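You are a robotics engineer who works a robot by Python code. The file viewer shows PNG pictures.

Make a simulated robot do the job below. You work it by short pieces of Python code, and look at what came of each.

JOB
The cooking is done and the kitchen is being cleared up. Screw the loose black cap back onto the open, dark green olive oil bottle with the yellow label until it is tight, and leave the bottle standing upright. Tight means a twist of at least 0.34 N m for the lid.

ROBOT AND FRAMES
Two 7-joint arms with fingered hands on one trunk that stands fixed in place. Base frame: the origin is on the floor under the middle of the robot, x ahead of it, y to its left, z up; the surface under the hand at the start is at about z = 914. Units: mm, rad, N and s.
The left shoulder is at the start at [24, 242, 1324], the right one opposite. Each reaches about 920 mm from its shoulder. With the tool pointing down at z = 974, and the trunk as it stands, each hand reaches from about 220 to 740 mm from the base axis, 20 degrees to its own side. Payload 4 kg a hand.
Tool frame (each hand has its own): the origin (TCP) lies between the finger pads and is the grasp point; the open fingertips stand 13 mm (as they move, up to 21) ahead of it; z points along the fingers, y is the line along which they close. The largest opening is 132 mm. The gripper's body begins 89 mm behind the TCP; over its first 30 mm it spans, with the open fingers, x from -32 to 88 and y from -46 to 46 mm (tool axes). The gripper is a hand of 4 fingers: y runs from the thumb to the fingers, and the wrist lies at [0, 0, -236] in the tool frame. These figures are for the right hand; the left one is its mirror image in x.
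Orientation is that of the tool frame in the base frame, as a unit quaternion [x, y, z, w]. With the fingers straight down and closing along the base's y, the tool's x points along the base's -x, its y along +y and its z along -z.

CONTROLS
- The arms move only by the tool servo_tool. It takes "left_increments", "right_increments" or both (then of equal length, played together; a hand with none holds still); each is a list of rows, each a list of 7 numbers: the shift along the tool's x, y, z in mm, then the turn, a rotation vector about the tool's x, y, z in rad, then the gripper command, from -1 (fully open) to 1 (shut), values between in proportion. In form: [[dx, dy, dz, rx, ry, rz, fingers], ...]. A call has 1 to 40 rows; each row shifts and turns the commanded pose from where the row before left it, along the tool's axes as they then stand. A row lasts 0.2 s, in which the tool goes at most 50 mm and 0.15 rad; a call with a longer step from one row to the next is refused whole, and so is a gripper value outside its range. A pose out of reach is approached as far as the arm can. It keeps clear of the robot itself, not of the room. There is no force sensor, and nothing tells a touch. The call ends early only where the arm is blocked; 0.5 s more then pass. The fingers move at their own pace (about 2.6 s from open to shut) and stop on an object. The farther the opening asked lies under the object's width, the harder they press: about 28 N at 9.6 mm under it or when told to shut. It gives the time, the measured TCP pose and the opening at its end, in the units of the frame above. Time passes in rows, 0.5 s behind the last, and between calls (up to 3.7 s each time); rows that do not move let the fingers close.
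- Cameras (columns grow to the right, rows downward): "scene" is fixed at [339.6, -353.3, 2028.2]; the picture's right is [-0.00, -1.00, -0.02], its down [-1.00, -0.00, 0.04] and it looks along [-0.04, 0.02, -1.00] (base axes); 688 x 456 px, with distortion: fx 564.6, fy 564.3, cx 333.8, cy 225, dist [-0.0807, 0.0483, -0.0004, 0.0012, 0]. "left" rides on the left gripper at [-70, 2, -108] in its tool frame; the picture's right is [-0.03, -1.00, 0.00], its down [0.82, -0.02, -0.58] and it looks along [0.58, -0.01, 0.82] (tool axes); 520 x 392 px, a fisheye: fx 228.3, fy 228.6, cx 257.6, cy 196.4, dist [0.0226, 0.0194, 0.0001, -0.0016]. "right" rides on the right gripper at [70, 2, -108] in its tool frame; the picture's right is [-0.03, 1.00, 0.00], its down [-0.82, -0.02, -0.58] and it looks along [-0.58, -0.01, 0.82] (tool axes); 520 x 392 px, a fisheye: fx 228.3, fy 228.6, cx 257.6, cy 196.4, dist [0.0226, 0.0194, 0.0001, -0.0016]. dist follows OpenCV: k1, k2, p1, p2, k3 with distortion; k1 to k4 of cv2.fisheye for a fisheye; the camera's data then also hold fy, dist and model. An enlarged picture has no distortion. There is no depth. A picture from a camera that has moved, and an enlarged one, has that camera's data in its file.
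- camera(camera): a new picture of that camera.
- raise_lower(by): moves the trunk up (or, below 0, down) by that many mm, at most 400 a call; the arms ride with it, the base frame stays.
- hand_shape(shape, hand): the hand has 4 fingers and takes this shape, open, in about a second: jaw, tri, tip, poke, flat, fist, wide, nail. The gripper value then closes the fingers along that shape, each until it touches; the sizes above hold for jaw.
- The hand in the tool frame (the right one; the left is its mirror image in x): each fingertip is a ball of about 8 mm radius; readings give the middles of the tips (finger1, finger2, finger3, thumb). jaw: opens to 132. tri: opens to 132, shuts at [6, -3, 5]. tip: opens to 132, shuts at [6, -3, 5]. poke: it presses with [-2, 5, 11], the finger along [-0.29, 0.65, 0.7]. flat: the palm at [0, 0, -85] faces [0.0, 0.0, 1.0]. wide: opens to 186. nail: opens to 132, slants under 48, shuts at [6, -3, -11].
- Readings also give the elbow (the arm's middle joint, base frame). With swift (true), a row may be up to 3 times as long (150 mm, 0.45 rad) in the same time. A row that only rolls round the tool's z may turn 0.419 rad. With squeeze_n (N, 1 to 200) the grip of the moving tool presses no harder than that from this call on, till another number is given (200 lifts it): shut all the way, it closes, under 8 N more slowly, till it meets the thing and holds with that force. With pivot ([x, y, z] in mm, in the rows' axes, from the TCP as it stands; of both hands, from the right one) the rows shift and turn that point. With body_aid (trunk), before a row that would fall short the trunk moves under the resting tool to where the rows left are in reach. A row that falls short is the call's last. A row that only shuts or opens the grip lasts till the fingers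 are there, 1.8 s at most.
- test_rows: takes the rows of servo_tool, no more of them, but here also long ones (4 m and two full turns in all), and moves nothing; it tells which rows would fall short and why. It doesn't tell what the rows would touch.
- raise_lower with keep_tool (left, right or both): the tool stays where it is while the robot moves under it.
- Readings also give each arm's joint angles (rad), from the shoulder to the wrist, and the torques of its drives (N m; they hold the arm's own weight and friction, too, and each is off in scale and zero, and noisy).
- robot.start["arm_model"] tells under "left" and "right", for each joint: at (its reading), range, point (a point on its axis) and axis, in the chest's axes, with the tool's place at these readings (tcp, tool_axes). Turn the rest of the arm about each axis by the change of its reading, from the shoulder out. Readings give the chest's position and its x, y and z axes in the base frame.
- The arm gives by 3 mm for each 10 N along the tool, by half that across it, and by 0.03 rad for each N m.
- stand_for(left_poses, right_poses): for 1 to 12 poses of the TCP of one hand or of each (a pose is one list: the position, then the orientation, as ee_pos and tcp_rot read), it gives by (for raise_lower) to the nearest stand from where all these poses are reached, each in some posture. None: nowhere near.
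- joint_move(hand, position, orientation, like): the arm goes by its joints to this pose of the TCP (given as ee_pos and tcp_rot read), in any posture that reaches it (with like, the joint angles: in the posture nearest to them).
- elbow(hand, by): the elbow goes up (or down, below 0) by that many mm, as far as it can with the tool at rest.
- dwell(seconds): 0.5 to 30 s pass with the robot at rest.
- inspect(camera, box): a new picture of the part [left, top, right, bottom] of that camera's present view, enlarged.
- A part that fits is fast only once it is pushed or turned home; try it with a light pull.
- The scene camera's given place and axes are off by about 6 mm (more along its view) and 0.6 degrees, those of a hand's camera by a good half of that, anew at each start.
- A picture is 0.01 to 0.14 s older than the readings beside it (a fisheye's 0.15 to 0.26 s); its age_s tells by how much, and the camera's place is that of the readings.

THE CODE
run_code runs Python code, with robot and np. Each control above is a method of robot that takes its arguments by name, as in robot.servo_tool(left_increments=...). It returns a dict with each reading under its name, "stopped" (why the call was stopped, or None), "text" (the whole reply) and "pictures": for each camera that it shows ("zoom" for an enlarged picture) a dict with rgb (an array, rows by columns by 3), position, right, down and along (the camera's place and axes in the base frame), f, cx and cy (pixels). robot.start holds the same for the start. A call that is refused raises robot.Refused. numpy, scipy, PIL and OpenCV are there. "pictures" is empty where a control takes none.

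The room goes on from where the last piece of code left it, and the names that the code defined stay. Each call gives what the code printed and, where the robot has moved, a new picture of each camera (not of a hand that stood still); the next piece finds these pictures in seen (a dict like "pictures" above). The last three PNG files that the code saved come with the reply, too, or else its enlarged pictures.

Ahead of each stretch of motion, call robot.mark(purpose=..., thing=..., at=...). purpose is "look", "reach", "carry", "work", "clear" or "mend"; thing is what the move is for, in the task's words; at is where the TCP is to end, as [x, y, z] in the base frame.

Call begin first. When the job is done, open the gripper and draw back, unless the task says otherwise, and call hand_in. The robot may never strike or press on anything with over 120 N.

Request:
begin()

```text
The code runs in /workdir/runs/start0.
time: 0.0
left_ee_pos: [470.0, -37.5, 1328.9]
left_tcp_rot: [0.0, 1.0, 0.0, 0.001]
left_opening: 132.0
left_shape: jaw
left_fingertips: [[-18.1, 73.8, 5.2], [17.5, 74.5, 5.6], [18.5, -73.7, 4.9], [-18.0, -74.7, 5.3]]
left_joint angles: [1.913, 0.094, -1.312, 1.299, -1.316, 1.927, -0.278]
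left_joint torques: [17.43, 2.88, 6.7, -2.03, -0.12, -0.06, -0.02]
left_elbow: [360.9, 246.4, 1445.1]
right_ee_pos: [271.5, -385.0, 1433.9]
right_tcp_rot: [0.0, 1.0, 0.0, 0.0]
right_opening: 131.6
right_shape: jaw
right_fingertips: [[17.5, 73.6, 4.5], [-17.6, 73.2, 4.1], [-17.1, -74.1, 4.2], [18.7, -74.5, 5.3]]
right_joint angles: [0.356, 2.51, 0.086, 1.888, -0.559, 1.696, 1.824]
right_joint torques: [3.48, 8.02, 3.83, -5.35, 0.07, 0.13, 0.14]
right_elbow: [-41.7, -447.0, 1604.2]
trunk travel left (down, up): [-550.0, 205.0]
chest position: [5.2, -0.4, 1323.1]
chest axes: [[0.9999, -0.0002, -0.0152], [0.0002, 1.0, 0.0], [0.0152, -0.0001, 0.9999]]
at 0 s; pictures: scene, right, left
```

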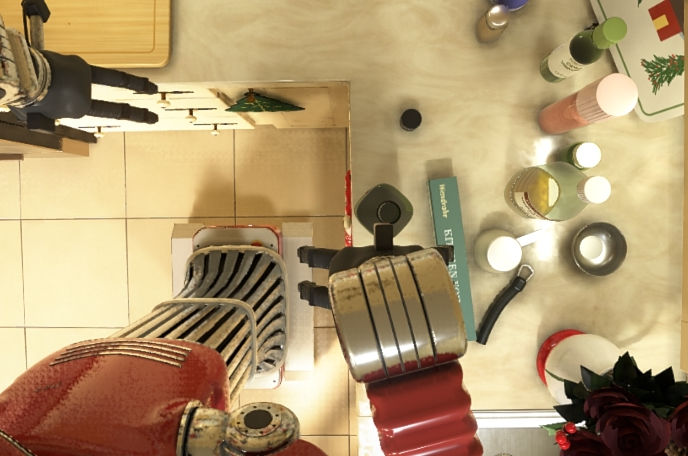

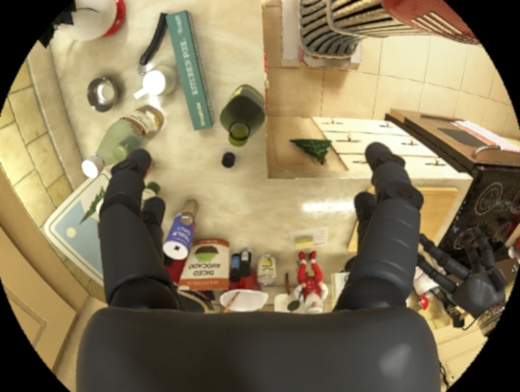

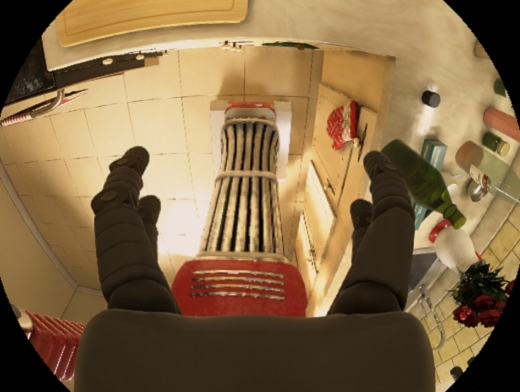

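```python
import json
from PIL import Image
s=robot.start
print(s.keys())
print(s['text'] if 'text' in s else '')
for k,v in s['pictures'].items():
    print(k,{a:(b if a!='rgb' else b.shape) for a,b in v.items()})
print(s['arm_model'])
z1=robot.inspect(camera='scene',box=[330,80,480,260])
z2=robot.inspect(camera='right',box=[190,70,290,180])
z3=robot.inspect(camera='left',box=[360,70,490,250])
for z in (z1,z2,z3):
    print(z['text'])
    print({a:(b if a!='rgb' else b.shape) for a,b in z['pictures']['zoom'].items()})
```

```text
dict_keys(['stopped', 'text', 'time', 'left_ee_pos', 'left_tcp_rot', 'left_opening', 'left_shape', 'left_fingertips', 'left_joint angles', 'left_joint torques', 'left_elbow', 'right_ee_pos', 'right_tcp_rot', 'right_opening', 'right_shape', 'right_fingertips', 'right_joint angles', 'right_joint torques', 'right_elbow', 'trunk travel left (down, up)', 'chest position', 'chest axes', 'pictures', 'arm_model'])
time: 0.0
left_ee_pos: [470.0, -37.5, 1328.9]
left_tcp_rot: [0.0, 1.0, 0.0, 0.001]
left_opening: 132.0
left_shape: jaw
left_fingertips: [[-18.1, 73.8, 5.2], [17.5, 74.5, 5.6], [18.5, -73.7, 4.9], [-18.0, -74.7, 5.3]]
left_joint angles: [1.913, 0.094, -1.312, 1.299, -1.316, 1.927, -0.278]
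left_joint torques: [17.43, 2.88, 6.7, -2.03, -0.12, -0.06, -0.02]
left_elbow: [360.9, 246.4, 1445.1]
right_ee_pos: [271.5, -385.0, 1433.9]
right_tcp_rot: [0.0, 1.0, 0.0, 0.0]
right_opening: 131.6
right_shape: jaw
right_fingertips: [[17.5, 73.6, 4.5], [-17.6, 73.2, 4.1], [-17.1, -74.1, 4.2], [18.7, -74.5, 5.3]]
right_joint angles: [0.356, 2.51, 0.086, 1.888, -0.559, 1.696, 1.824]
right_joint torques: [3.48, 8.02, 3.83, -5.35, 0.07, 0.13, 0.14]
right_elbow: [-41.7, -447.0, 1604.2]
trunk travel left (down, up): [-550.0, 205.0]
chest position: [5.2, -0.4, 1323.1]
chest axes: [[0.9999, -0.0002, -0.0152], [0.0002, 1.0, 0.0], [0.0152, -0.0001, 0.9999]]
scene {'position': array([ 339.6, -353.3, 2028.2]), 'right': array([-2.000e-04, -9.998e-01, -1.780e-02]), 'down': array([-9.994e-01, -4.000e-04,  3.560e-02]), 'along': array([-0.0357,  0.0178, -0.9992]), 'f': 564.6, 'cx': 333.8, 'cy': 225.0, 'fy': 564.3, 'dist': array([-0.0807,  0.0483, -0.0004,  0.0012,  0.    ]), 'model': 'radial', 'age_s': 0.04, 'rgb': (456, 688, 3)}
right {'position': array([ 202.4, -383.6, 1541. ]), 'right': array([ 0.0247,  0.9997, -0.0016]), 'down': array([ 0.8167, -0.0193,  0.5767]), 'along': array([ 0.5765, -0.0155, -0.817 ]), 'f': 228.3, 'cx': 257.6, 'cy': 196.4, 'fy': 228.6, 'dist': array([ 0.0226,  0.0194,  0.0001, -0.0016]), 'model': 'fisheye', 'age_s': 0.196, 'rgb': (392, 520, 3)}
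left {'position': array([ 541.1,  -37. , 1437.2]), 'right': array([ 2.620e-02, -9.997e-01, -3.000e-04]), 'down': array([-0.8157, -0.0215,  0.578 ]), 'along': array([-0.5778, -0.0149, -0.8161]), 'f': 228.3, 'cx': 257.6, 'cy': 196.4, 'fy': 228.6, 'dist': array([ 0.0226,  0.0194,  0.0001, -0.0016]), 'model': 'fisheye', 'age_s': 0.208, 'rgb': (392, 520, 3)}
{'left': {'at': [1.91323, 0.09407, -1.31179, 1.29818, -1.31685, 1.92615, -0.27803], 'range': [[-1.15192, 2.96706], [-0.40143, 2.56563], [-2.56563, 2.56563], [0.03491, 2.51327], [-2.86234, 2.86234], [-2.00713, 2.00713], [-3.00197, 3.00197]], 'point': [[19.2, 170.5, 1.5], [19.2, 242.5, 1.5], [118.6, 252.4, 37.0], [350.7, 246.0, 128.2], [404.9, 162.6, 172.7], [460.8, -37.5, 250.8], [461.6, -37.5, 195.8]], 'axis': [[0.0, -1.0, 0.0], [-0.3363, 0.0, 0.9418], [-0.9376, -0.094, -0.3348], [0.3477, -0.255, -0.9023], [-0.2519, 0.9015, -0.3519], [0.9615, 0.2743, 0.0145], [-0.0152, 0.0001, 0.9999]], 'slides': [False, False, False, False, False, False, False], 'tcp': [464.3, -37.5, 14.5], 'tool_axes': [[-0.9999, 0.0001, -0.0152], [0.0001, 1.0, -0.0001], [0.0152, -0.0001, -0.9999]]}, 'right': {'at': [0.35605, 2.51031, 0.085, 1.88757, -0.55885, 1.69559, 1.82404], 'range': [[-1.15192, 2.96706], [-0.40143, 2.56563], [-2.56563, 2.56563], [0.03491, 2.51327], [-2.86234, 2.86234], [-2.00713, 2.00713], [-3.00197, 3.00197]], 'point': [[19.2, -170.4, 1.5], [19.2, -242.3, 1.5], [-10.7, -304.9, 81.8], [-52.2, -448.9, 281.2], [48.4, -439.5, 321.7], [261.2, -384.2, 352.7], [262.0, -384.3, 297.7]], 'axis': [[0.0, -1.0, 0.0], [-0.9371, 0.0, -0.3491], [-0.2818, -0.5901, 0.7565], [-0.2848, 0.8044, 0.5214], [0.9584, 0.249, 0.1394], [-0.2509, 0.968, -0.0043], [0.0156, -0.0004, -0.9999]], 'slides': [False, False, False, False, False, False, False], 'tcp': [264.9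, -384.3, 116.3], 'tool_axes': [[-0.9999, -0.0004, -0.0156], [-0.0004, 1.0, -0.0004], [0.0156, -0.0004, -0.9999]]}}
2.49 times; it has an f, cx and cy of its own
{'position': array([ 339.6, -353.3, 2028.2]), 'right': array([-2.000e-04, -9.998e-01, -1.780e-02]), 'down': array([-9.994e-01, -4.000e-04,  3.560e-02]), 'along': array([-0.0357,  0.0178, -0.9992]), 'f': 1406.3, 'cx': 165.1, 'cy': 364.4, 'age_s': 0.04, 'rgb': (452, 688, 3)}
4.08 times; it has an f, cx and cy of its own
{'position': array([ 202.4, -383.6, 1541. ]), 'right': array([ 0.0247,  0.9997, -0.0016]), 'down': array([ 0.8167, -0.0193,  0.5767]), 'along': array([ 0.5765, -0.0155, -0.817 ]), 'f': 932.3, 'cx': 343.4, 'cy': 587.0, 'age_s': 0.196, 'rgb': (520, 520, 3)}
1.76 times; it has an f, cx and cy of its own
{'position': array([ 541.1,  -37. , 1437.2]), 'right': array([ 2.620e-02, -9.997e-01, -3.000e-04]), 'down': array([-0.8157, -0.0215,  0.578 ]), 'along': array([-0.5778, -0.0149, -0.8161]), 'f': 402.4, 'cx': -185.2, 'cy': 377.9, 'age_s': 0.208, 'rgb': (520, 520, 3)}
at 0 s; pictures: 002_zoom.png, 003_zoom.png, 004_zoom.png
```

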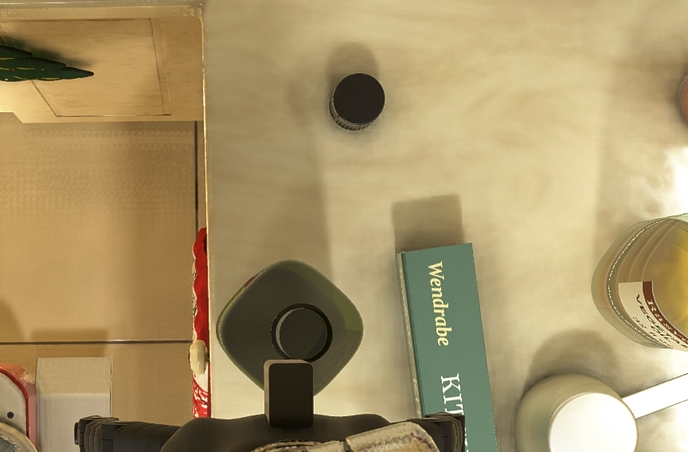

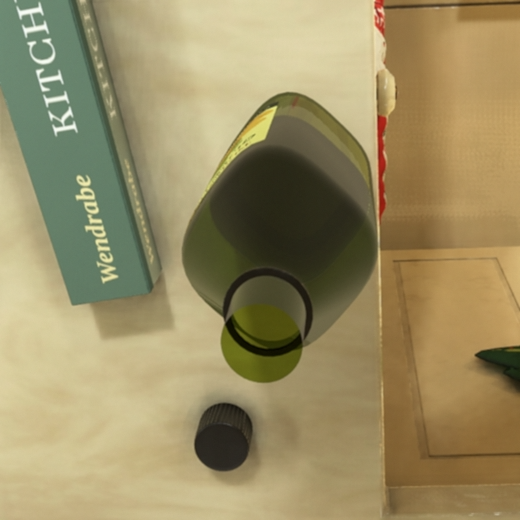

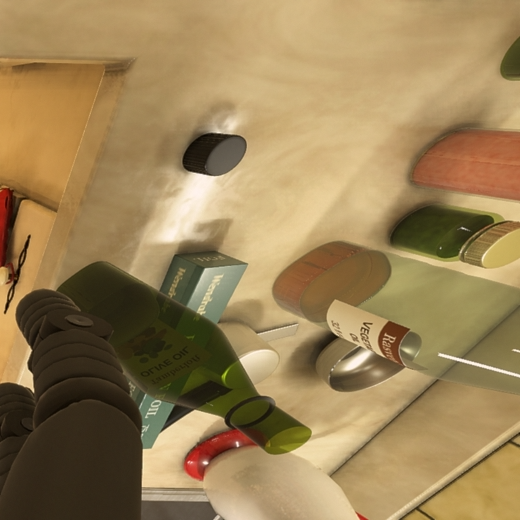

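```python
Z={}
Z['s_b']=robot.inspect(camera='scene',box=[340,175,430,245])['pictures']['zoom']
Z['r_b']=robot.inspect(camera='right',box=[205,80,275,175])['pictures']['zoom']
Z['l_b']=robot.inspect(camera='left',box=[375,130,475,235])['pictures']['zoom']
for k,z in Z.items():
    print(k,{a:(b if a!='rgb' else b.shape) for a,b in z.items()})
```

```text
s_b {'position': array([ 339.6, -353.3, 2028.2]), 'right': array([-2.000e-04, -9.998e-01, -1.780e-02]), 'down': array([-9.994e-01, -4.000e-04,  3.560e-02]), 'along': array([-0.0357,  0.0178, -0.9992]), 'f': 3638.6, 'cx': 13.3, 'cy': 322.9, 'age_s': 0.04, 'rgb': (452, 688, 3)}
r_b {'position': array([ 202.4, -383.6, 1541. ]), 'right': array([ 0.0247,  0.9997, -0.0016]), 'down': array([ 0.8167, -0.0193,  0.5767]), 'along': array([ 0.5765, -0.0155, -0.817 ]), 'f': 1107.5, 'cx': 355.2, 'cy': 624.2, 'age_s': 0.196, 'rgb': (520, 520, 3)}
l_b {'position': array([ 541.1,  -37. , 1437.2]), 'right': array([ 2.620e-02, -9.997e-01, -3.000e-04]), 'down': array([-0.8157, -0.0215,  0.578 ]), 'along': array([-0.5778, -0.0149, -0.8161]), 'f': 644.0, 'cx': -361.5, 'cy': 318.1, 'age_s': 0.208, 'rgb': (520, 520, 3)}
at 0 s; pictures: 005_zoom.png, 006_zoom.png, 007_zoom.png
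```

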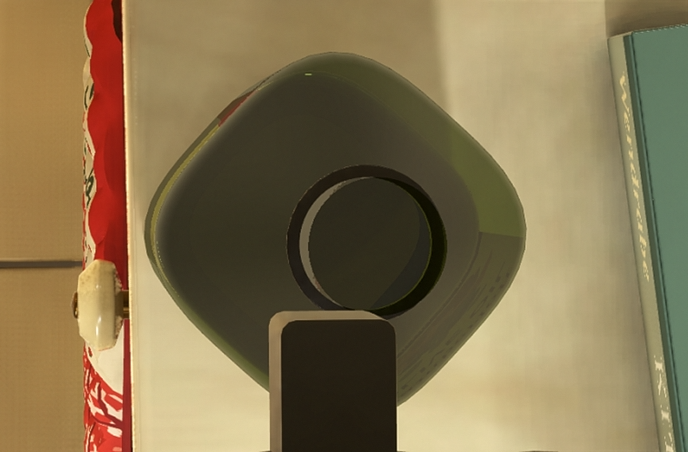

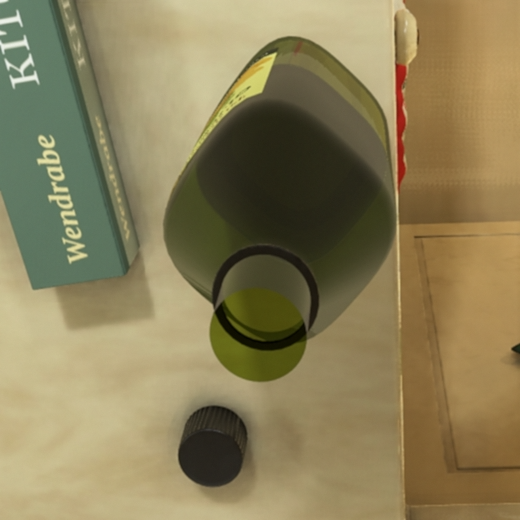

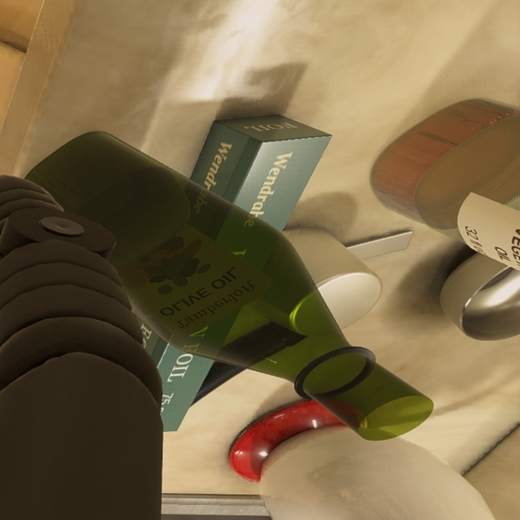

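```python
def ray(p,u,v):
    d=p['along']+p['right']*(u-p['cx'])/p['f']+p['down']*(v-p['cy'])/p['f']
    return p['position'].astype(float),d/np.linalg.norm(d)
def tri(rs):
    A=np.zeros((3,3));b=np.zeros(3)
    for o,d in rs:
        M=np.eye(3)-np.outer(d,d);A+=M;b+=M@o
    x=np.linalg.solve(A,b)
    return x,[round(float(np.linalg.norm(np.cross(x-o,d))),1) for o,d in rs]
def onz(r,z):
    o,d=r;return o+d*(z-o[2])/d[2]
def proj(p,X):
    v=np.asarray(X)-p['position'];w=v@p['along']
    return np.array([p['cx']+p['f']*(v@p['right'])/w,p['cy']+p['f']*(v@p['down'])/w])
np.set_printoptions(precision=3,suppress=True)
Z1=z1['pictures']['zoom'];Z2=z2['pictures']['zoom'];Z3=z3['pictures']['zoom']
ring=tri([ray(Z['s_b'],367,241),ray(Z['r_b'],266,296),ray(Z['l_b'],335,372)]);print('ring',ring)
print('ring rl',tri([ray(Z['r_b'],266,296),ray(Z['l_b'],335,372)]))
mouth=tri([ray(Z['r_b'],258,334),ray(Z['l_b'],396,417)]);print('mouth',mouth)
cap=tri([ray(Z1,359,98),ray(Z['r_b'],211,459),ray(Z3,227,155)]);print('cap',cap)
print('cap rl',tri([ray(Z['r_b'],211,459),ray(Z3,227,155)]))
for nm,p,X,r in (('ring',Z['s_b'],ring[0],80),('ring',Z['r_b'],ring[0],53),('mouth',Z['r_b'],mouth[0],48),('cap',Z1,cap[0],25.5),('cap',Z['r_b'],cap[0],32.5)):
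    print(nm,2*r*((X-p['position'])@p['along'])/p['f'])
Z['s_c']=robot.inspect(camera='scene',box=[385,100,437,140])['pictures']['zoom']
Z['r_c']=robot.inspect(camera='right',box=[212,140,248,176])['pictures']['zoom']
Z['l_c']=robot.inspect(camera='left',box=[410,78,452,120])['pictures']['zoom']
for k in ('s_c','r_c','l_c'):
    print(k,{a:(b if a!='rgb' else b.shape) for a,b in Z[k].items()})
```

```text
ring (array([ 327.305, -419.135, 1170.225]), [2.4, 1.6, 1.1])
ring rl (array([ 326.981, -417.456, 1171.01 ]), [0.1, 0.1])
mouth (array([ 327.118, -417.494, 1205.475]), [0.2, 0.2])
cap (array([ 500.713, -479.636,  947.425]), [4.1, 2.4, 2.3])
cap rl (array([ 498.386, -477.308,  949.628]), [0.3, 0.3])
ring 37.66526478216372
ring 35.93771741247891
mouth 30.03950622543993
cap 38.873216801060344
cap 38.64297840046606
s_c {'position': array([ 339.6, -353.3, 2028.2]), 'right': array([-0.   , -1.   , -0.018]), 'down': array([-0.999, -0.   ,  0.036]), 'along': array([-0.036,  0.018, -0.999]), 'f': 6297.3, 'cx': -520.6, 'cy': 1403.1, 'age_s': 0.04, 'rgb': (452, 688, 3)}
r_c {'position': array([ 202.4, -383.6, 1541. ]), 'right': array([ 0.025,  1.   , -0.002]), 'down': array([ 0.817, -0.019,  0.577]), 'along': array([ 0.577, -0.015, -0.817]), 'f': 1939.8, 'cx': 500.9, 'cy': 593.4, 'age_s': 0.196, 'rgb': (520, 520, 3)}
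l_c {'position': array([ 541.1,  -37. , 1437.2]), 'right': array([ 0.026, -1.   , -0.   ]), 'down': array([-0.816, -0.021,  0.578]), 'along': array([-0.578, -0.015, -0.816]), 'f': 1242.2, 'cx': -1001.8, 'cy': 973.3, 'age_s': 0.208, 'rgb': (520, 520, 3)}
at 0 s; pictures: 008_zoom.png, 009_zoom.png, 010_zoom.png
```

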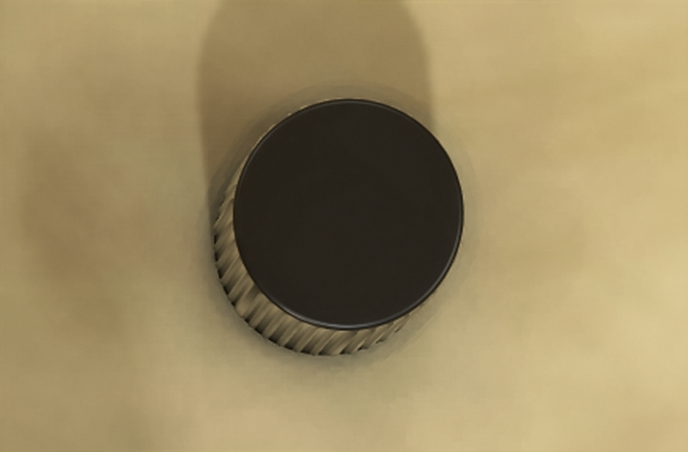

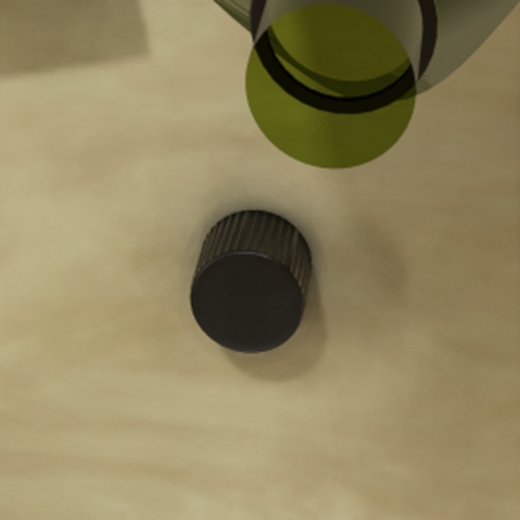

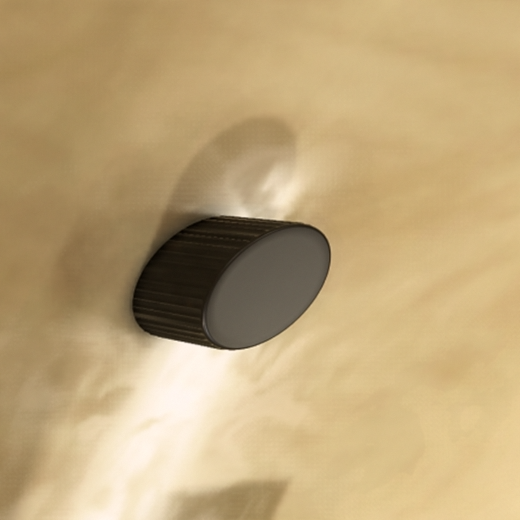

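```python
import cv2
def circ(c,r,n=90,R=np.eye(3)):
    t=np.linspace(0,2*np.pi,n,endpoint=False)
    return np.asarray(c)+ (R@np.stack([r*np.cos(t),r*np.sin(t),0*t])).T
def sq(c,a,ang,e=4.0,n=120):
    t=np.linspace(0,2*np.pi,n,endpoint=False)
    x=a*np.sign(np.cos(t))*np.abs(np.cos(t))**(2/e);y=a*np.sign(np.sin(t))*np.abs(np.sin(t))**(2/e)
    ca,sa=np.cos(ang),np.sin(ang)
    return np.asarray(c)+np.stack([ca*x-sa*y,sa*x+ca*y,0*t],1)
def overlay(p,curves,name,sc=2,gain=1.0):
    im=np.clip(255*(p['rgb']/255.)**(1/gain),0,255).astype(np.uint8)
    im=cv2.resize(im,None,fx=sc,fy=sc,interpolation=cv2.INTER_CUBIC)
    cols=[(255,0,0),(0,255,255),(255,0,255),(0,0,255),(255,255,0),(255,255,255)]
    for i,c in enumerate(curves):
        for X in c:
            u=(proj(p,X)+0.5)*sc-0.5
            if np.all(np.abs(u)<5000): cv2.circle(im,(int(round(u[0])),int(round(u[1]))),1,cols[i%6],-1)
    Image.fromarray(im).save(name)
B=np.array([327.1,-417.5])
# scene picture has its own offset
Bs=onz(ray(Z['s_b'],367,241),1171)[:2];print(Bs)
def bottle(B,ang,a=39,zs=1090):
    return [circ([*B,1205.5],15),circ([*B,1171],18),sq([*B,zs],a,ang),sq([*B,918],a,ang)]
overlay(Z['s_b'],bottle(Bs,np.radians(45)),'o1.png',gain=1.6)
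overlay(Z['r_b'],bottle(B,np.radians(45)),'o2.png',gain=1.6)
overlay(Z['l_b'],bottle(B,np.radians(45)),'o3.png',gain=1.6)
```

```text
[ 328.284 -421.226]
at 0 s; pictures: o1.png, o2.png, o3.png
```

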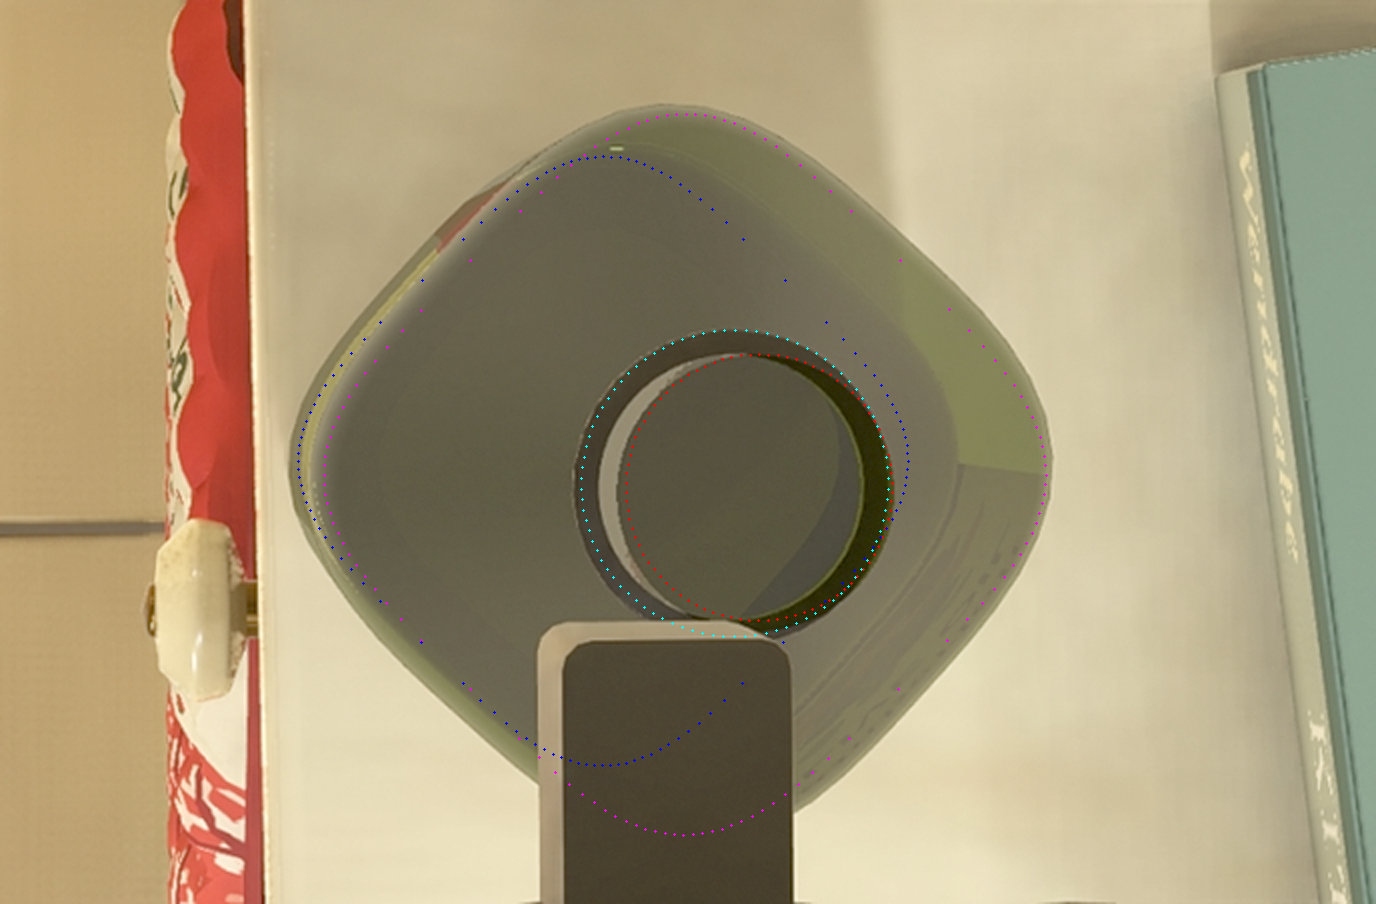

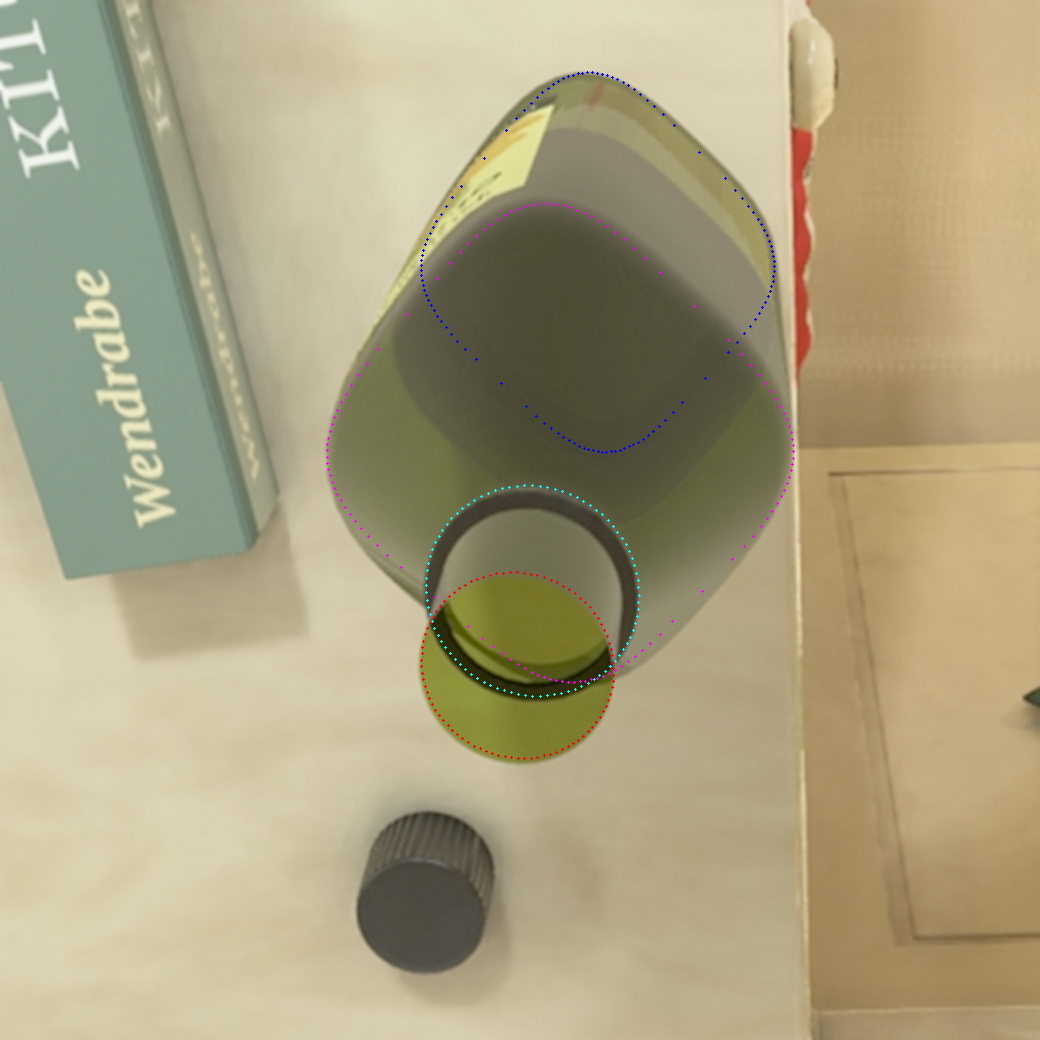

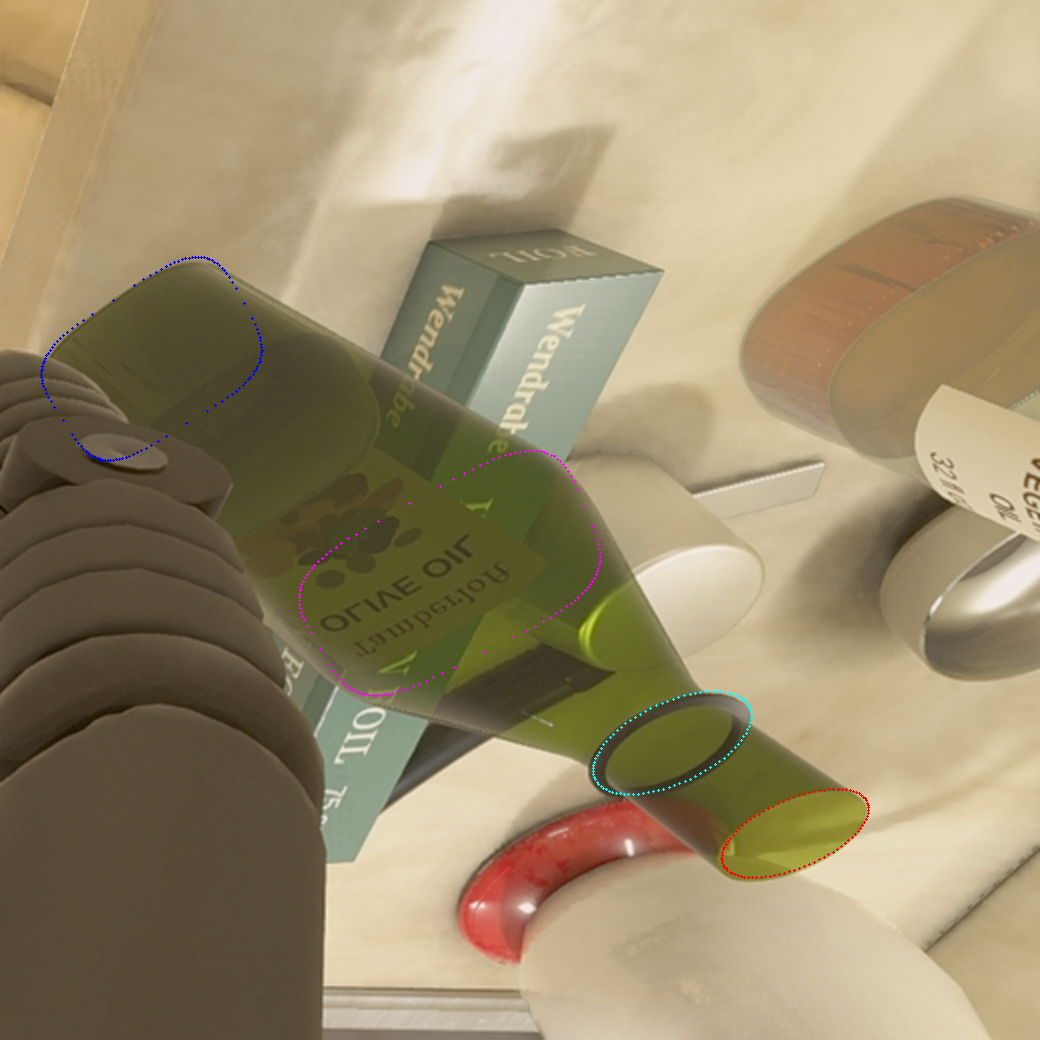

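```python
from scipy.spatial.transform import Rotation as Rot, Slerp
AM=robot.start['arm_model']
last=robot.start
def pose(h,r=None):
    r=r or last
    return np.array(r[h+'_ee_pos'],float),Rot.from_quat(r[h+'_tcp_rot'])
def fk(h,q,r=None):
    r=r or last
    m=AM[h];R=np.eye(3);t=np.zeros(3);pts=[];axs=[]
    C=np.array(r['chest axes']).T;c=np.array(r['chest position'])
    for i in range(7):
        p=np.array(m['point'][i]);a=np.array(m['axis'][i]);a=a/np.linalg.norm(a)
        pts.append(c+C@(R@p+t));axs.append(C@R@a)
        Ri=Rot.from_rotvec(a*(q[i]-m['at'][i])).as_matrix()
        t=t+R@(p-Ri@p);R=R@Ri
    return c+C@(R@np.array(m['tcp'])+t),C@R@np.array(m['tool_axes']).T,np.array(pts),np.array(axs)
for h in ('left','right'):
    o=fk(h,last[h+'_joint angles']);print(o[0],o[1],o[2])
def Rdown(yaw):  # yaw about base z, 0 = start orientation
    return Rot.from_rotvec([0,0,yaw])*Rot.from_quat([0,1,0,0])
def Rside(head,pitch=0.0): # left hand, camera on top, fingers along heading, pitched down
    z=np.array([np.cos(head)*np.cos(pitch),np.sin(head)*np.cos(pitch),-np.sin(pitch)])
    y=np.array([-np.sin(head),np.cos(head),0]);x=np.cross(y,z)
    return Rot.from_matrix(np.stack([x,y,z],1))
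def rows_from(p0,R0,poses,grips):
    rows=[];p,R=np.array(p0,float),R0
    for (pn,Rn),g in zip(poses,grips):
        d=R.inv().apply(np.array(pn)-p);w=(R.inv()*Rn).as_rotvec()
        rows.append([*map(float,d),*map(float,w),float(g)]);p,R=np.array(pn,float),Rn
    return rows
HEAD=np.radians(-42)
RL=Rside(HEAD);print(RL.as_matrix(),RL.as_quat())
gl=np.array([*B,1035.])
dirL=RL.apply([0,0,1])
CAP=np.array([498.4,-477.3])
print(robot.stand_for(left_poses=[[*gl,*RL.as_quat()],[*(gl-120*dirL),*RL.as_quat()]],right_poses=[[*CAP,940,*Rdown(2.3).as_quat()],[*B,1250,*Rdown(4.6).as_quat()]])['text'])
p0,R0=pose('left')
t=robot.test_rows(left_increments=rows_from(p0,R0,[(gl-130*dirL,RL),(gl,RL)],[-1,-1]));print(t)
p0,R0=pose('right')
t=robot.test_rows(right_increments=rows_from(p0,R0,[([*CAP,1300],Rdown(1.5)),([*CAP,1040],Rdown(2.5)),([*CAP,940],Rdown(2.5)),([*CAP,1260],Rdown(3.5)),([*B,1260],Rdown(4.5))],[-1]*5));print(t)
```

```text
[ 469.245  -37.905 1330.314] [[-1.     0.001 -0.001]
 [ 0.001  1.     0.001]
 [ 0.001  0.001 -1.   ]] [[  24.455  170.096 1324.308]
 [  24.469  242.096 1324.308]
 [ 124.409  251.965 1358.271]
 [ 357.893  245.491 1445.874]
 [ 412.687  162.013 1489.502]
 [ 469.583  -38.186 1566.644]
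 [ 469.49   -38.121 1511.637]]
[ 271.669 -384.561 1435.376] [[-1.    -0.001  0.   ]
 [-0.001  1.    -0.001]
 [-0.    -0.001 -1.   ]] [[  24.387 -170.804 1324.308]
 [  24.372 -242.704 1324.308]
 [  -4.306 -305.333 1405.038]
 [ -42.783 -449.382 1605.025]
 [  58.406 -439.892 1644.01 ]
 [ 271.601 -384.402 1671.809]
 [ 271.556 -384.516 1616.802]]
[[ 0.     0.669  0.743]
 [ 0.     0.743 -0.669]
 [-1.     0.     0.   ]] [ 0.253  0.66  -0.253  0.66 ]
by: None
{'stopped': None, 'text': "left hand would fall short: row 1, 2 (row 1: the arm would meet the robot's body; short by 179.0 mm and 0.628 rad; no clear posture reaches the last pose from here; with body_aid the robot looks for a place from which the rows are in reach)\nleft fingertips at the last pose, as now bent (base frame): [[379.0, -366.0, 1054.0], [379.0, -366.0, 1018.0], [280.0, -476.0, 1019.0], [280.0, -476.0, 1055.0]]", 'left hand would fall short': "row 1, 2 (row 1: the arm would meet the robot's body; short by 179.0 mm and 0.628 rad; no clear posture reaches the last pose from here; with body_aid the robot looks for a place from which the rows are in reach)", 'left fingertips at the last pose, as now bent (base frame)': [[379.0, -366.0, 1054.0], [379.0, -366.0, 1018.0], [280.0, -476.0, 1019.0], [280.0, -476.0, 1055.0]], 'pictures': {}}
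{'stopped': None, 'text': 'every row is in reach\nright fingertips at the last pose, as now bent (base frame): [[403.0, -415.0, 1256.0], [395.0, -450.0, 1256.0], [251.0, -419.0, 1256.0], [258.0, -384.0, 1256.0]]', 'every row is in reach': '', 'right fingertips at the last pose, as now bent (base frame)': [[403.0, -415.0, 1256.0], [395.0, -450.0, 1256.0], [251.0, -419.0, 1256.0], [258.0, -384.0, 1256.0]], 'pictures': {}}
at 0 s; pictures: scene
```

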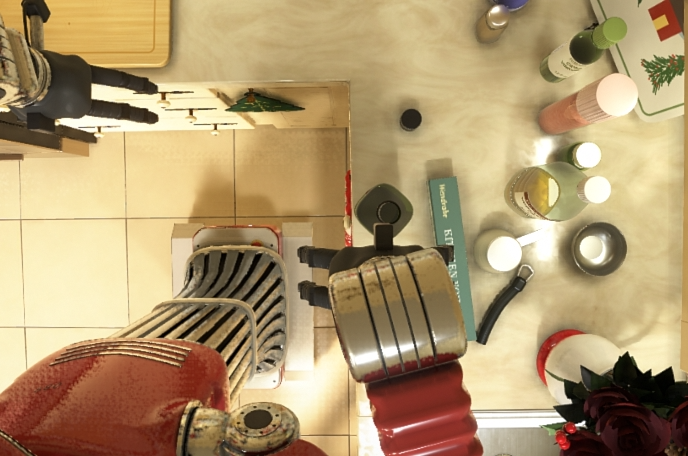

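```python
for hd in (-42,-55,-65,-75,-87,-100,-115,-132):
    out=[]
    for pit in (0,20,35):
        R=Rside(np.radians(hd),np.radians(pit));d=R.apply([0,0,1]);g=np.array([*B,1045.])
        a=robot.stand_for(left_poses=[[*g,*R.as_quat()]])['text']
        b=robot.stand_for(left_poses=[[*g,*R.as_quat()],[*(g-80*d),*R.as_quat()]])['text']
        out.append((pit,a,b))
    print(hd,out)
```

```text
-42 [(0, 'by: None', 'by: None'), (20, 'by: None', 'by: None'), (35, 'by: None', 'by: None')]
-55 [(0, 'by: None', 'by: None'), (20, 'by: None', 'by: None'), (35, 'by: None', 'by: None')]
-65 [(0, 'by: -100.0', 'by: -200.0'), (20, 'by: None', 'by: None'), (35, 'by: -400.0', 'by: -400.0')]
-75 [(0, 'by: -200.0', 'by: -300.0'), (20, 'by: -100.0', 'by: -100.0'), (35, 'by: -100.0', 'by: -100.0')]
-87 [(0, 'by: -100.0', 'by: -100.0'), (20, 'by: -100.0', 'by: -100.0'), (35, 'by: -100.0', 'by: -100.0')]
-100 [(0, 'by: -200.0', 'by: -200.0'), (20, 'by: -200.0', 'by: -200.0'), (35, 'by: -200.0', 'by: -100.0')]
-115 [(0, 'by: -300.0', 'by: -300.0'), (20, 'by: -200.0', 'by: -200.0'), (35, 'by: None', 'by: None')]
-132 [(0, 'by: None', 'by: None'), (20, 'by: None', 'by: None'), (35, 'by: None', 'by: None')]
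at 0 s; pictures: scene
```

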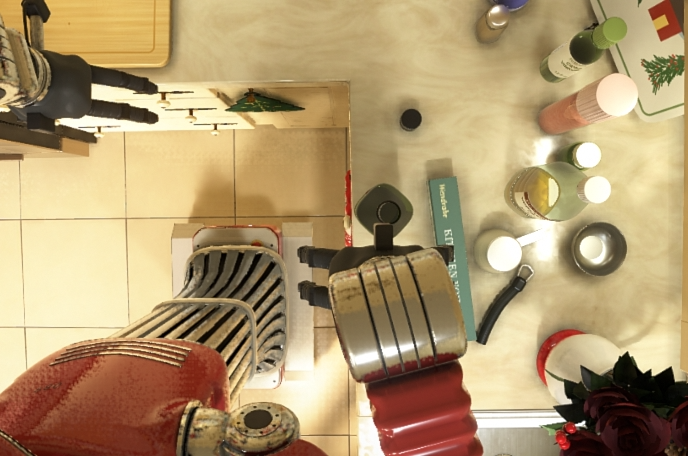

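```python
p0,R0=pose('left')
for hd in (-80,-90):
  for z in (1030,1060,1075):
    for pit in (0,10):
        R=Rside(np.radians(hd),np.radians(pit));d=R.apply([0,0,1]);g=np.array([*B,z])-8*d
        t=robot.test_rows(left_increments=rows_from(p0,R0,[(g-110*d,R),(g,R)],[-1,-1]))
        print(hd,z,pit,robot.stand_for(left_poses=[[*g,*R.as_quat()]])['text'],'|',t['text'].split('\n')[0])
from scipy.optimize import least_squares
def ik(h,p,R,q0,elz=None,dz=0.0,r=None):
    rng=np.array(AM[h]['range'])
    def f(q):
        P,M,pts,_=fk(h,q,r)
        e=[*(P+[0,0,dz]-p),*(300*(Rot.from_matrix(M)*R.inv()).as_rotvec()),*(0.5*(q-q0))]
        if elz is not None: e.append(0.05*(pts[3][2]+dz-elz))
        return np.array(e)
    s=least_squares(f,np.clip(q0,rng[:,0]+1e-3,rng[:,1]-1e-3),bounds=(rng[:,0],rng[:,1]))
    P,M,pts,_=fk(h,s.x,r)
    return s.x,np.linalg.norm(P+[0,0,dz]-p),pts+[0,0,dz]
def segd(a,b,x):
    t=np.clip((x-a)@(b-a)/((b-a)@(b-a)),0,1);return np.linalg.norm(a+t*(b-a)-x)
top=np.array([*B,1205.])
for dz in (0,-100,-150):
    for elz in (1500,1350,1300,1250,1200):
        q,e,pts=ik('right',np.array([*CAP,940.]),Rdown(2.3),np.array([1.2,0.8,0.5,1.4,0,1.2,0.]),elz+dz,dz)
        print(dz,q,round(e,1),pts[3],'clear',round(min(segd(pts[3],pts[5],top),segd(pts[1],pts[3],top))))
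```

```text
-80 1030 0 by: -300.0 | left hand would fall short: row 2 (row 2: the arm would meet the robot's body; short by 22.0 mm and 0.0 rad; the last pose is in reach with the trunk moved by -50.0 mm; with body_aid the robot looks for a place from which the rows are in reach)
-80 1030 10 by: -100.0 | every row is in reach
-80 1060 0 by: -200.0 | left hand would fall short: row 2 (row 2: the arm would meet the robot's body; short by 13.0 mm and 0.0 rad; another posture of the arm reaches the last pose; with body_aid the robot looks for a place from which the rows are in reach)
-80 1060 10 by: 0.0 | every row is in reach
-80 1075 0 by: -200.0 | left hand would fall short: row 2 (row 2: the arm would meet the robot's body; short by 13.0 mm and 0.0 rad; another posture of the arm reaches the last pose; with body_aid the robot looks for a place from which the rows are in reach)
-80 1075 10 by: 0.0 | every row is in reach
-90 1030 0 by: -100.0 | every row is in reach
-90 1030 10 by: -100.0 | every row is in reach
-90 1060 0 by: -100.0 | every row is in reach
-90 1060 10 by: -100.0 | every row is in reach
-90 1075 0 by: -100.0 | every row is in reach
-90 1075 10 by: -100.0 | every row is in reach
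0 [ 1.919  0.956 -2.566  1.455 -1.23   0.901 -0.448] 0.2 [ 238.394 -522.03  1371.079] clear 113
0 [ 1.81   1.029 -2.362  1.454 -1.356  0.998 -0.414] 0.0 [ 224.887 -534.7   1347.677] clear 110
0 [ 1.487  1.122 -1.861  1.454 -1.57   1.189 -0.391] 0.0 [ 202.447 -548.645 1297.851] clear 103
0 [ 1.109  1.126 -1.323  1.454 -1.75   1.364 -0.408] 0.0 [ 186.922 -549.113 1248.817] clear 97
0 [ 0.799  1.05  -0.854  1.454 -1.928  1.532 -0.454] 0.0 [ 177.184 -537.961 1199.898] clear 92
-100 [ 2.162  1.02  -2.566  1.541 -1.232  1.114 -0.436] 0.1 [ 205.428 -535.398 1311.294] clear 100
-100 [ 1.804  1.165 -2.005  1.541 -1.476  1.342 -0.383] 0.0 [ 188.457 -556.631 1247.539] clear 101
-100 [ 1.4    1.19  -1.457  1.541 -1.638  1.51  -0.38 ] 0.0 [ 181.947 -559.724 1198.252] clear 103
-100 [ 1.036  1.134 -0.951  1.541 -1.798  1.674 -0.405] 0.0 [ 180.563 -552.572 1149.511] clear 106
-100 [ 0.799  1.013 -0.559  1.541 -1.979  1.843 -0.461] 0.0 [ 184.708 -534.18  1100.449] clear 110
-150 [-0.709  2.389  0.126  1.551 -0.814  0.949 -0.633] 0.0 [ 220.002 -481.682 1349.358] clear 91
-150 [-1.152  1.986  1.027  1.552 -1.406  1.405 -0.391] 0.0 [ 183.897 -555.729 1225.16 ] clear 100
-150 [-1.152  1.985  1.027  1.552 -1.406  1.405 -0.391] 0.1 [ 183.827 -555.769 1225.133] clear 100
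-150 [-1.152  1.985  1.027  1.552 -1.406  1.405 -0.391] 0.1 [ 183.757 -555.809 1225.106] clear 100
-150 [-1.152  1.985  1.027  1.552 -1.407  1.405 -0.391] 0.2 [ 183.687 -555.849 1225.079] clear 100
at 0 s; pictures: scene
```

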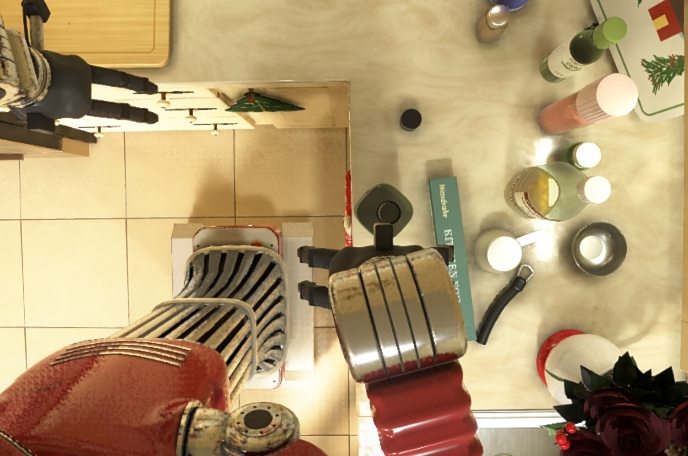

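```python
def bez(P,t):
    P=[np.array(p,float) for p in P]
    while len(P)>1: P=[(1-t)*a+t*b for a,b in zip(P[:-1],P[1:])]
    return P[0]
def ease(n,k=3):
    v=np.array([min(1,(i+1)/(k+1),(n-i)/(k+1)) for i in range(n)],float);return np.cumsum(v)/v.sum()
def arc(P,ss):
    ts=np.linspace(0,1,400);X=np.array([bez(P,t) for t in ts]);L=np.r_[0,np.cumsum(np.linalg.norm(np.diff(X,axis=0),axis=1))]
    return [bez(P,np.interp(s*L[-1],L,ts)) for s in ss]
def chk(rows):
    a=np.array(rows);return len(a),np.linalg.norm(a[:,:3],axis=1).max().round(1),np.linalg.norm(a[:,3:6],axis=1).max().round(3)
def show(r,hs=('left','right')):
    print('t',r['time'],'stopped',r['stopped'])
    for h in hs:
        for k in ('ee_pos','tcp_rot','opening','fingertips','joint angles','joint torques','elbow'):
            if h+'_'+k in r: print(' ',h,k,r[h+'_'+k])
    print('  chest',r.get('chest position'))
RL=Rside(np.radians(-90));ZG=1045.
preL=np.array([B[0],B[1]+105,ZG])
p0,R0=pose('left')
ss=ease(19)
ps=arc([p0,p0+[-50,-30,-150],preL+[0,120,0],preL],ss)
sl=Slerp([0,1],Rot.concatenate([R0,RL]))
rows=rows_from(p0,R0,[(p,sl(min(1,s))) for p,s in zip(ps,ss)],[-1]*len(ss))
print(chk(rows))
full=rows+[[0,0,24,0,0,0,-1]]*4+[[0,0,6,0,0,0,-1]]
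t=robot.test_rows(left_increments=full);print(t['text'])
if 'every row is in reach' in t['text']:
    robot.mark(purpose='reach',thing='olive oil bottle',at=[float(B[0]),float(B[1]+8),ZG])
    last=robot.servo_tool(left_increments=rows);show(last)
    cmdL=(preL,RL)
```

```text
(19, np.float64(28.0), np.float64(0.131))
every row is in reach
left fingertips at the last pose, as now bent (base frame): [[400.0, -419.0, 1064.0], [400.0, -419.0, 1028.0], [252.0, -420.0, 1028.0], [252.0, -420.0, 1064.0]]
t 4.8 stopped None
  left ee_pos [325.9, -312.5, 1046.1]
  left tcp_rot [0.497, 0.502, -0.501, 0.5]
  left opening 132.0
  left fingertips [[-18.1, 73.8, 5.2], [17.5, 74.5, 5.6], [18.5, -73.7, 4.9], [-18.0, -74.7, 5.3]]
  left joint angles [0.873, 0.101, -1.607, 1.6, -2.653, -0.082, -1.199]
  left joint torques [12.46, -3.64, 6.47, 4.96, 0.1, -0.86, 0.09]
  left elbow [290.3, 248.6, 1090.3]
  right ee_pos [271.8, -384.0, 1433.1]
  right tcp_rot [0.0, 1.0, 0.0, 0.0]
  right opening 131.6
  right fingertips [[17.5, 73.6, 4.5], [-17.6, 73.2, 4.1], [-17.1, -74.1, 4.2], [18.7, -74.5, 5.3]]
  right joint angles [0.356, 2.51, 0.084, 1.892, -0.56, 1.693, 1.826]
  right joint torques [3.39, 7.7, 3.74, -5.55, 0.08, 0.16, 0.13]
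  right elbow [-42.7, -450.0, 1608.5]
  chest [4.4, 0.2, 1323.5]
at 5 s; pictures: scene, left
```

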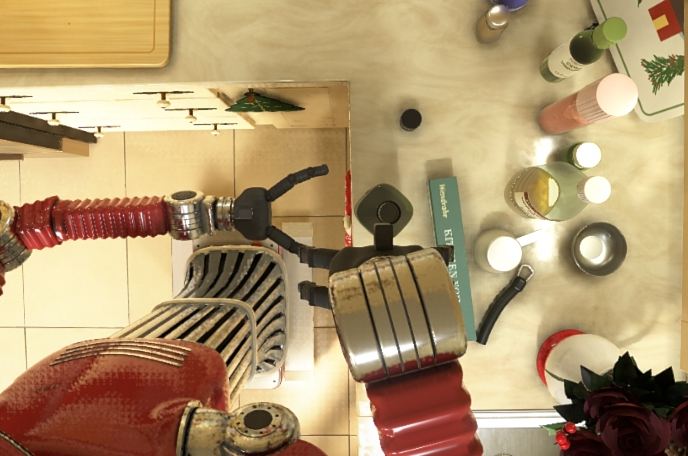

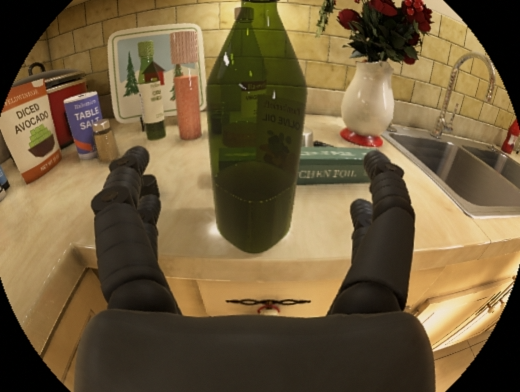

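```python
Z['l1']=robot.inspect(camera='left',box=[120,0,400,280])['pictures']['zoom']
Z['r1']=robot.inspect(camera='right',box=[205,60,335,180])['pictures']['zoom']
Z['rb1']=robot.inspect(camera='right',box=[218,105,262,150])['pictures']['zoom']
ANG=np.radians(48)
pl,Rl=pose('left')
tips=[pl+Rl.apply(t) for t in last['left_fingertips']]
overlay(Z['l1'],bottle(B,ANG,39.5)+[tips],'o1.png',gain=1.5)
overlay(Z['r1'],bottle(B,ANG,39.5)+[tips],'o2.png',gain=1.5)
overlay(Z['rb1'],bottle(B,ANG,39.5),'o3.png',gain=1.5)
print(Z['l1']['position'],Z['r1']['position'])
```

```text
[ 328.2 -203.  1115.4] [ 202.1 -383.  1541.1]
at 5 s; pictures: o1.png, o2.png, o3.png
```

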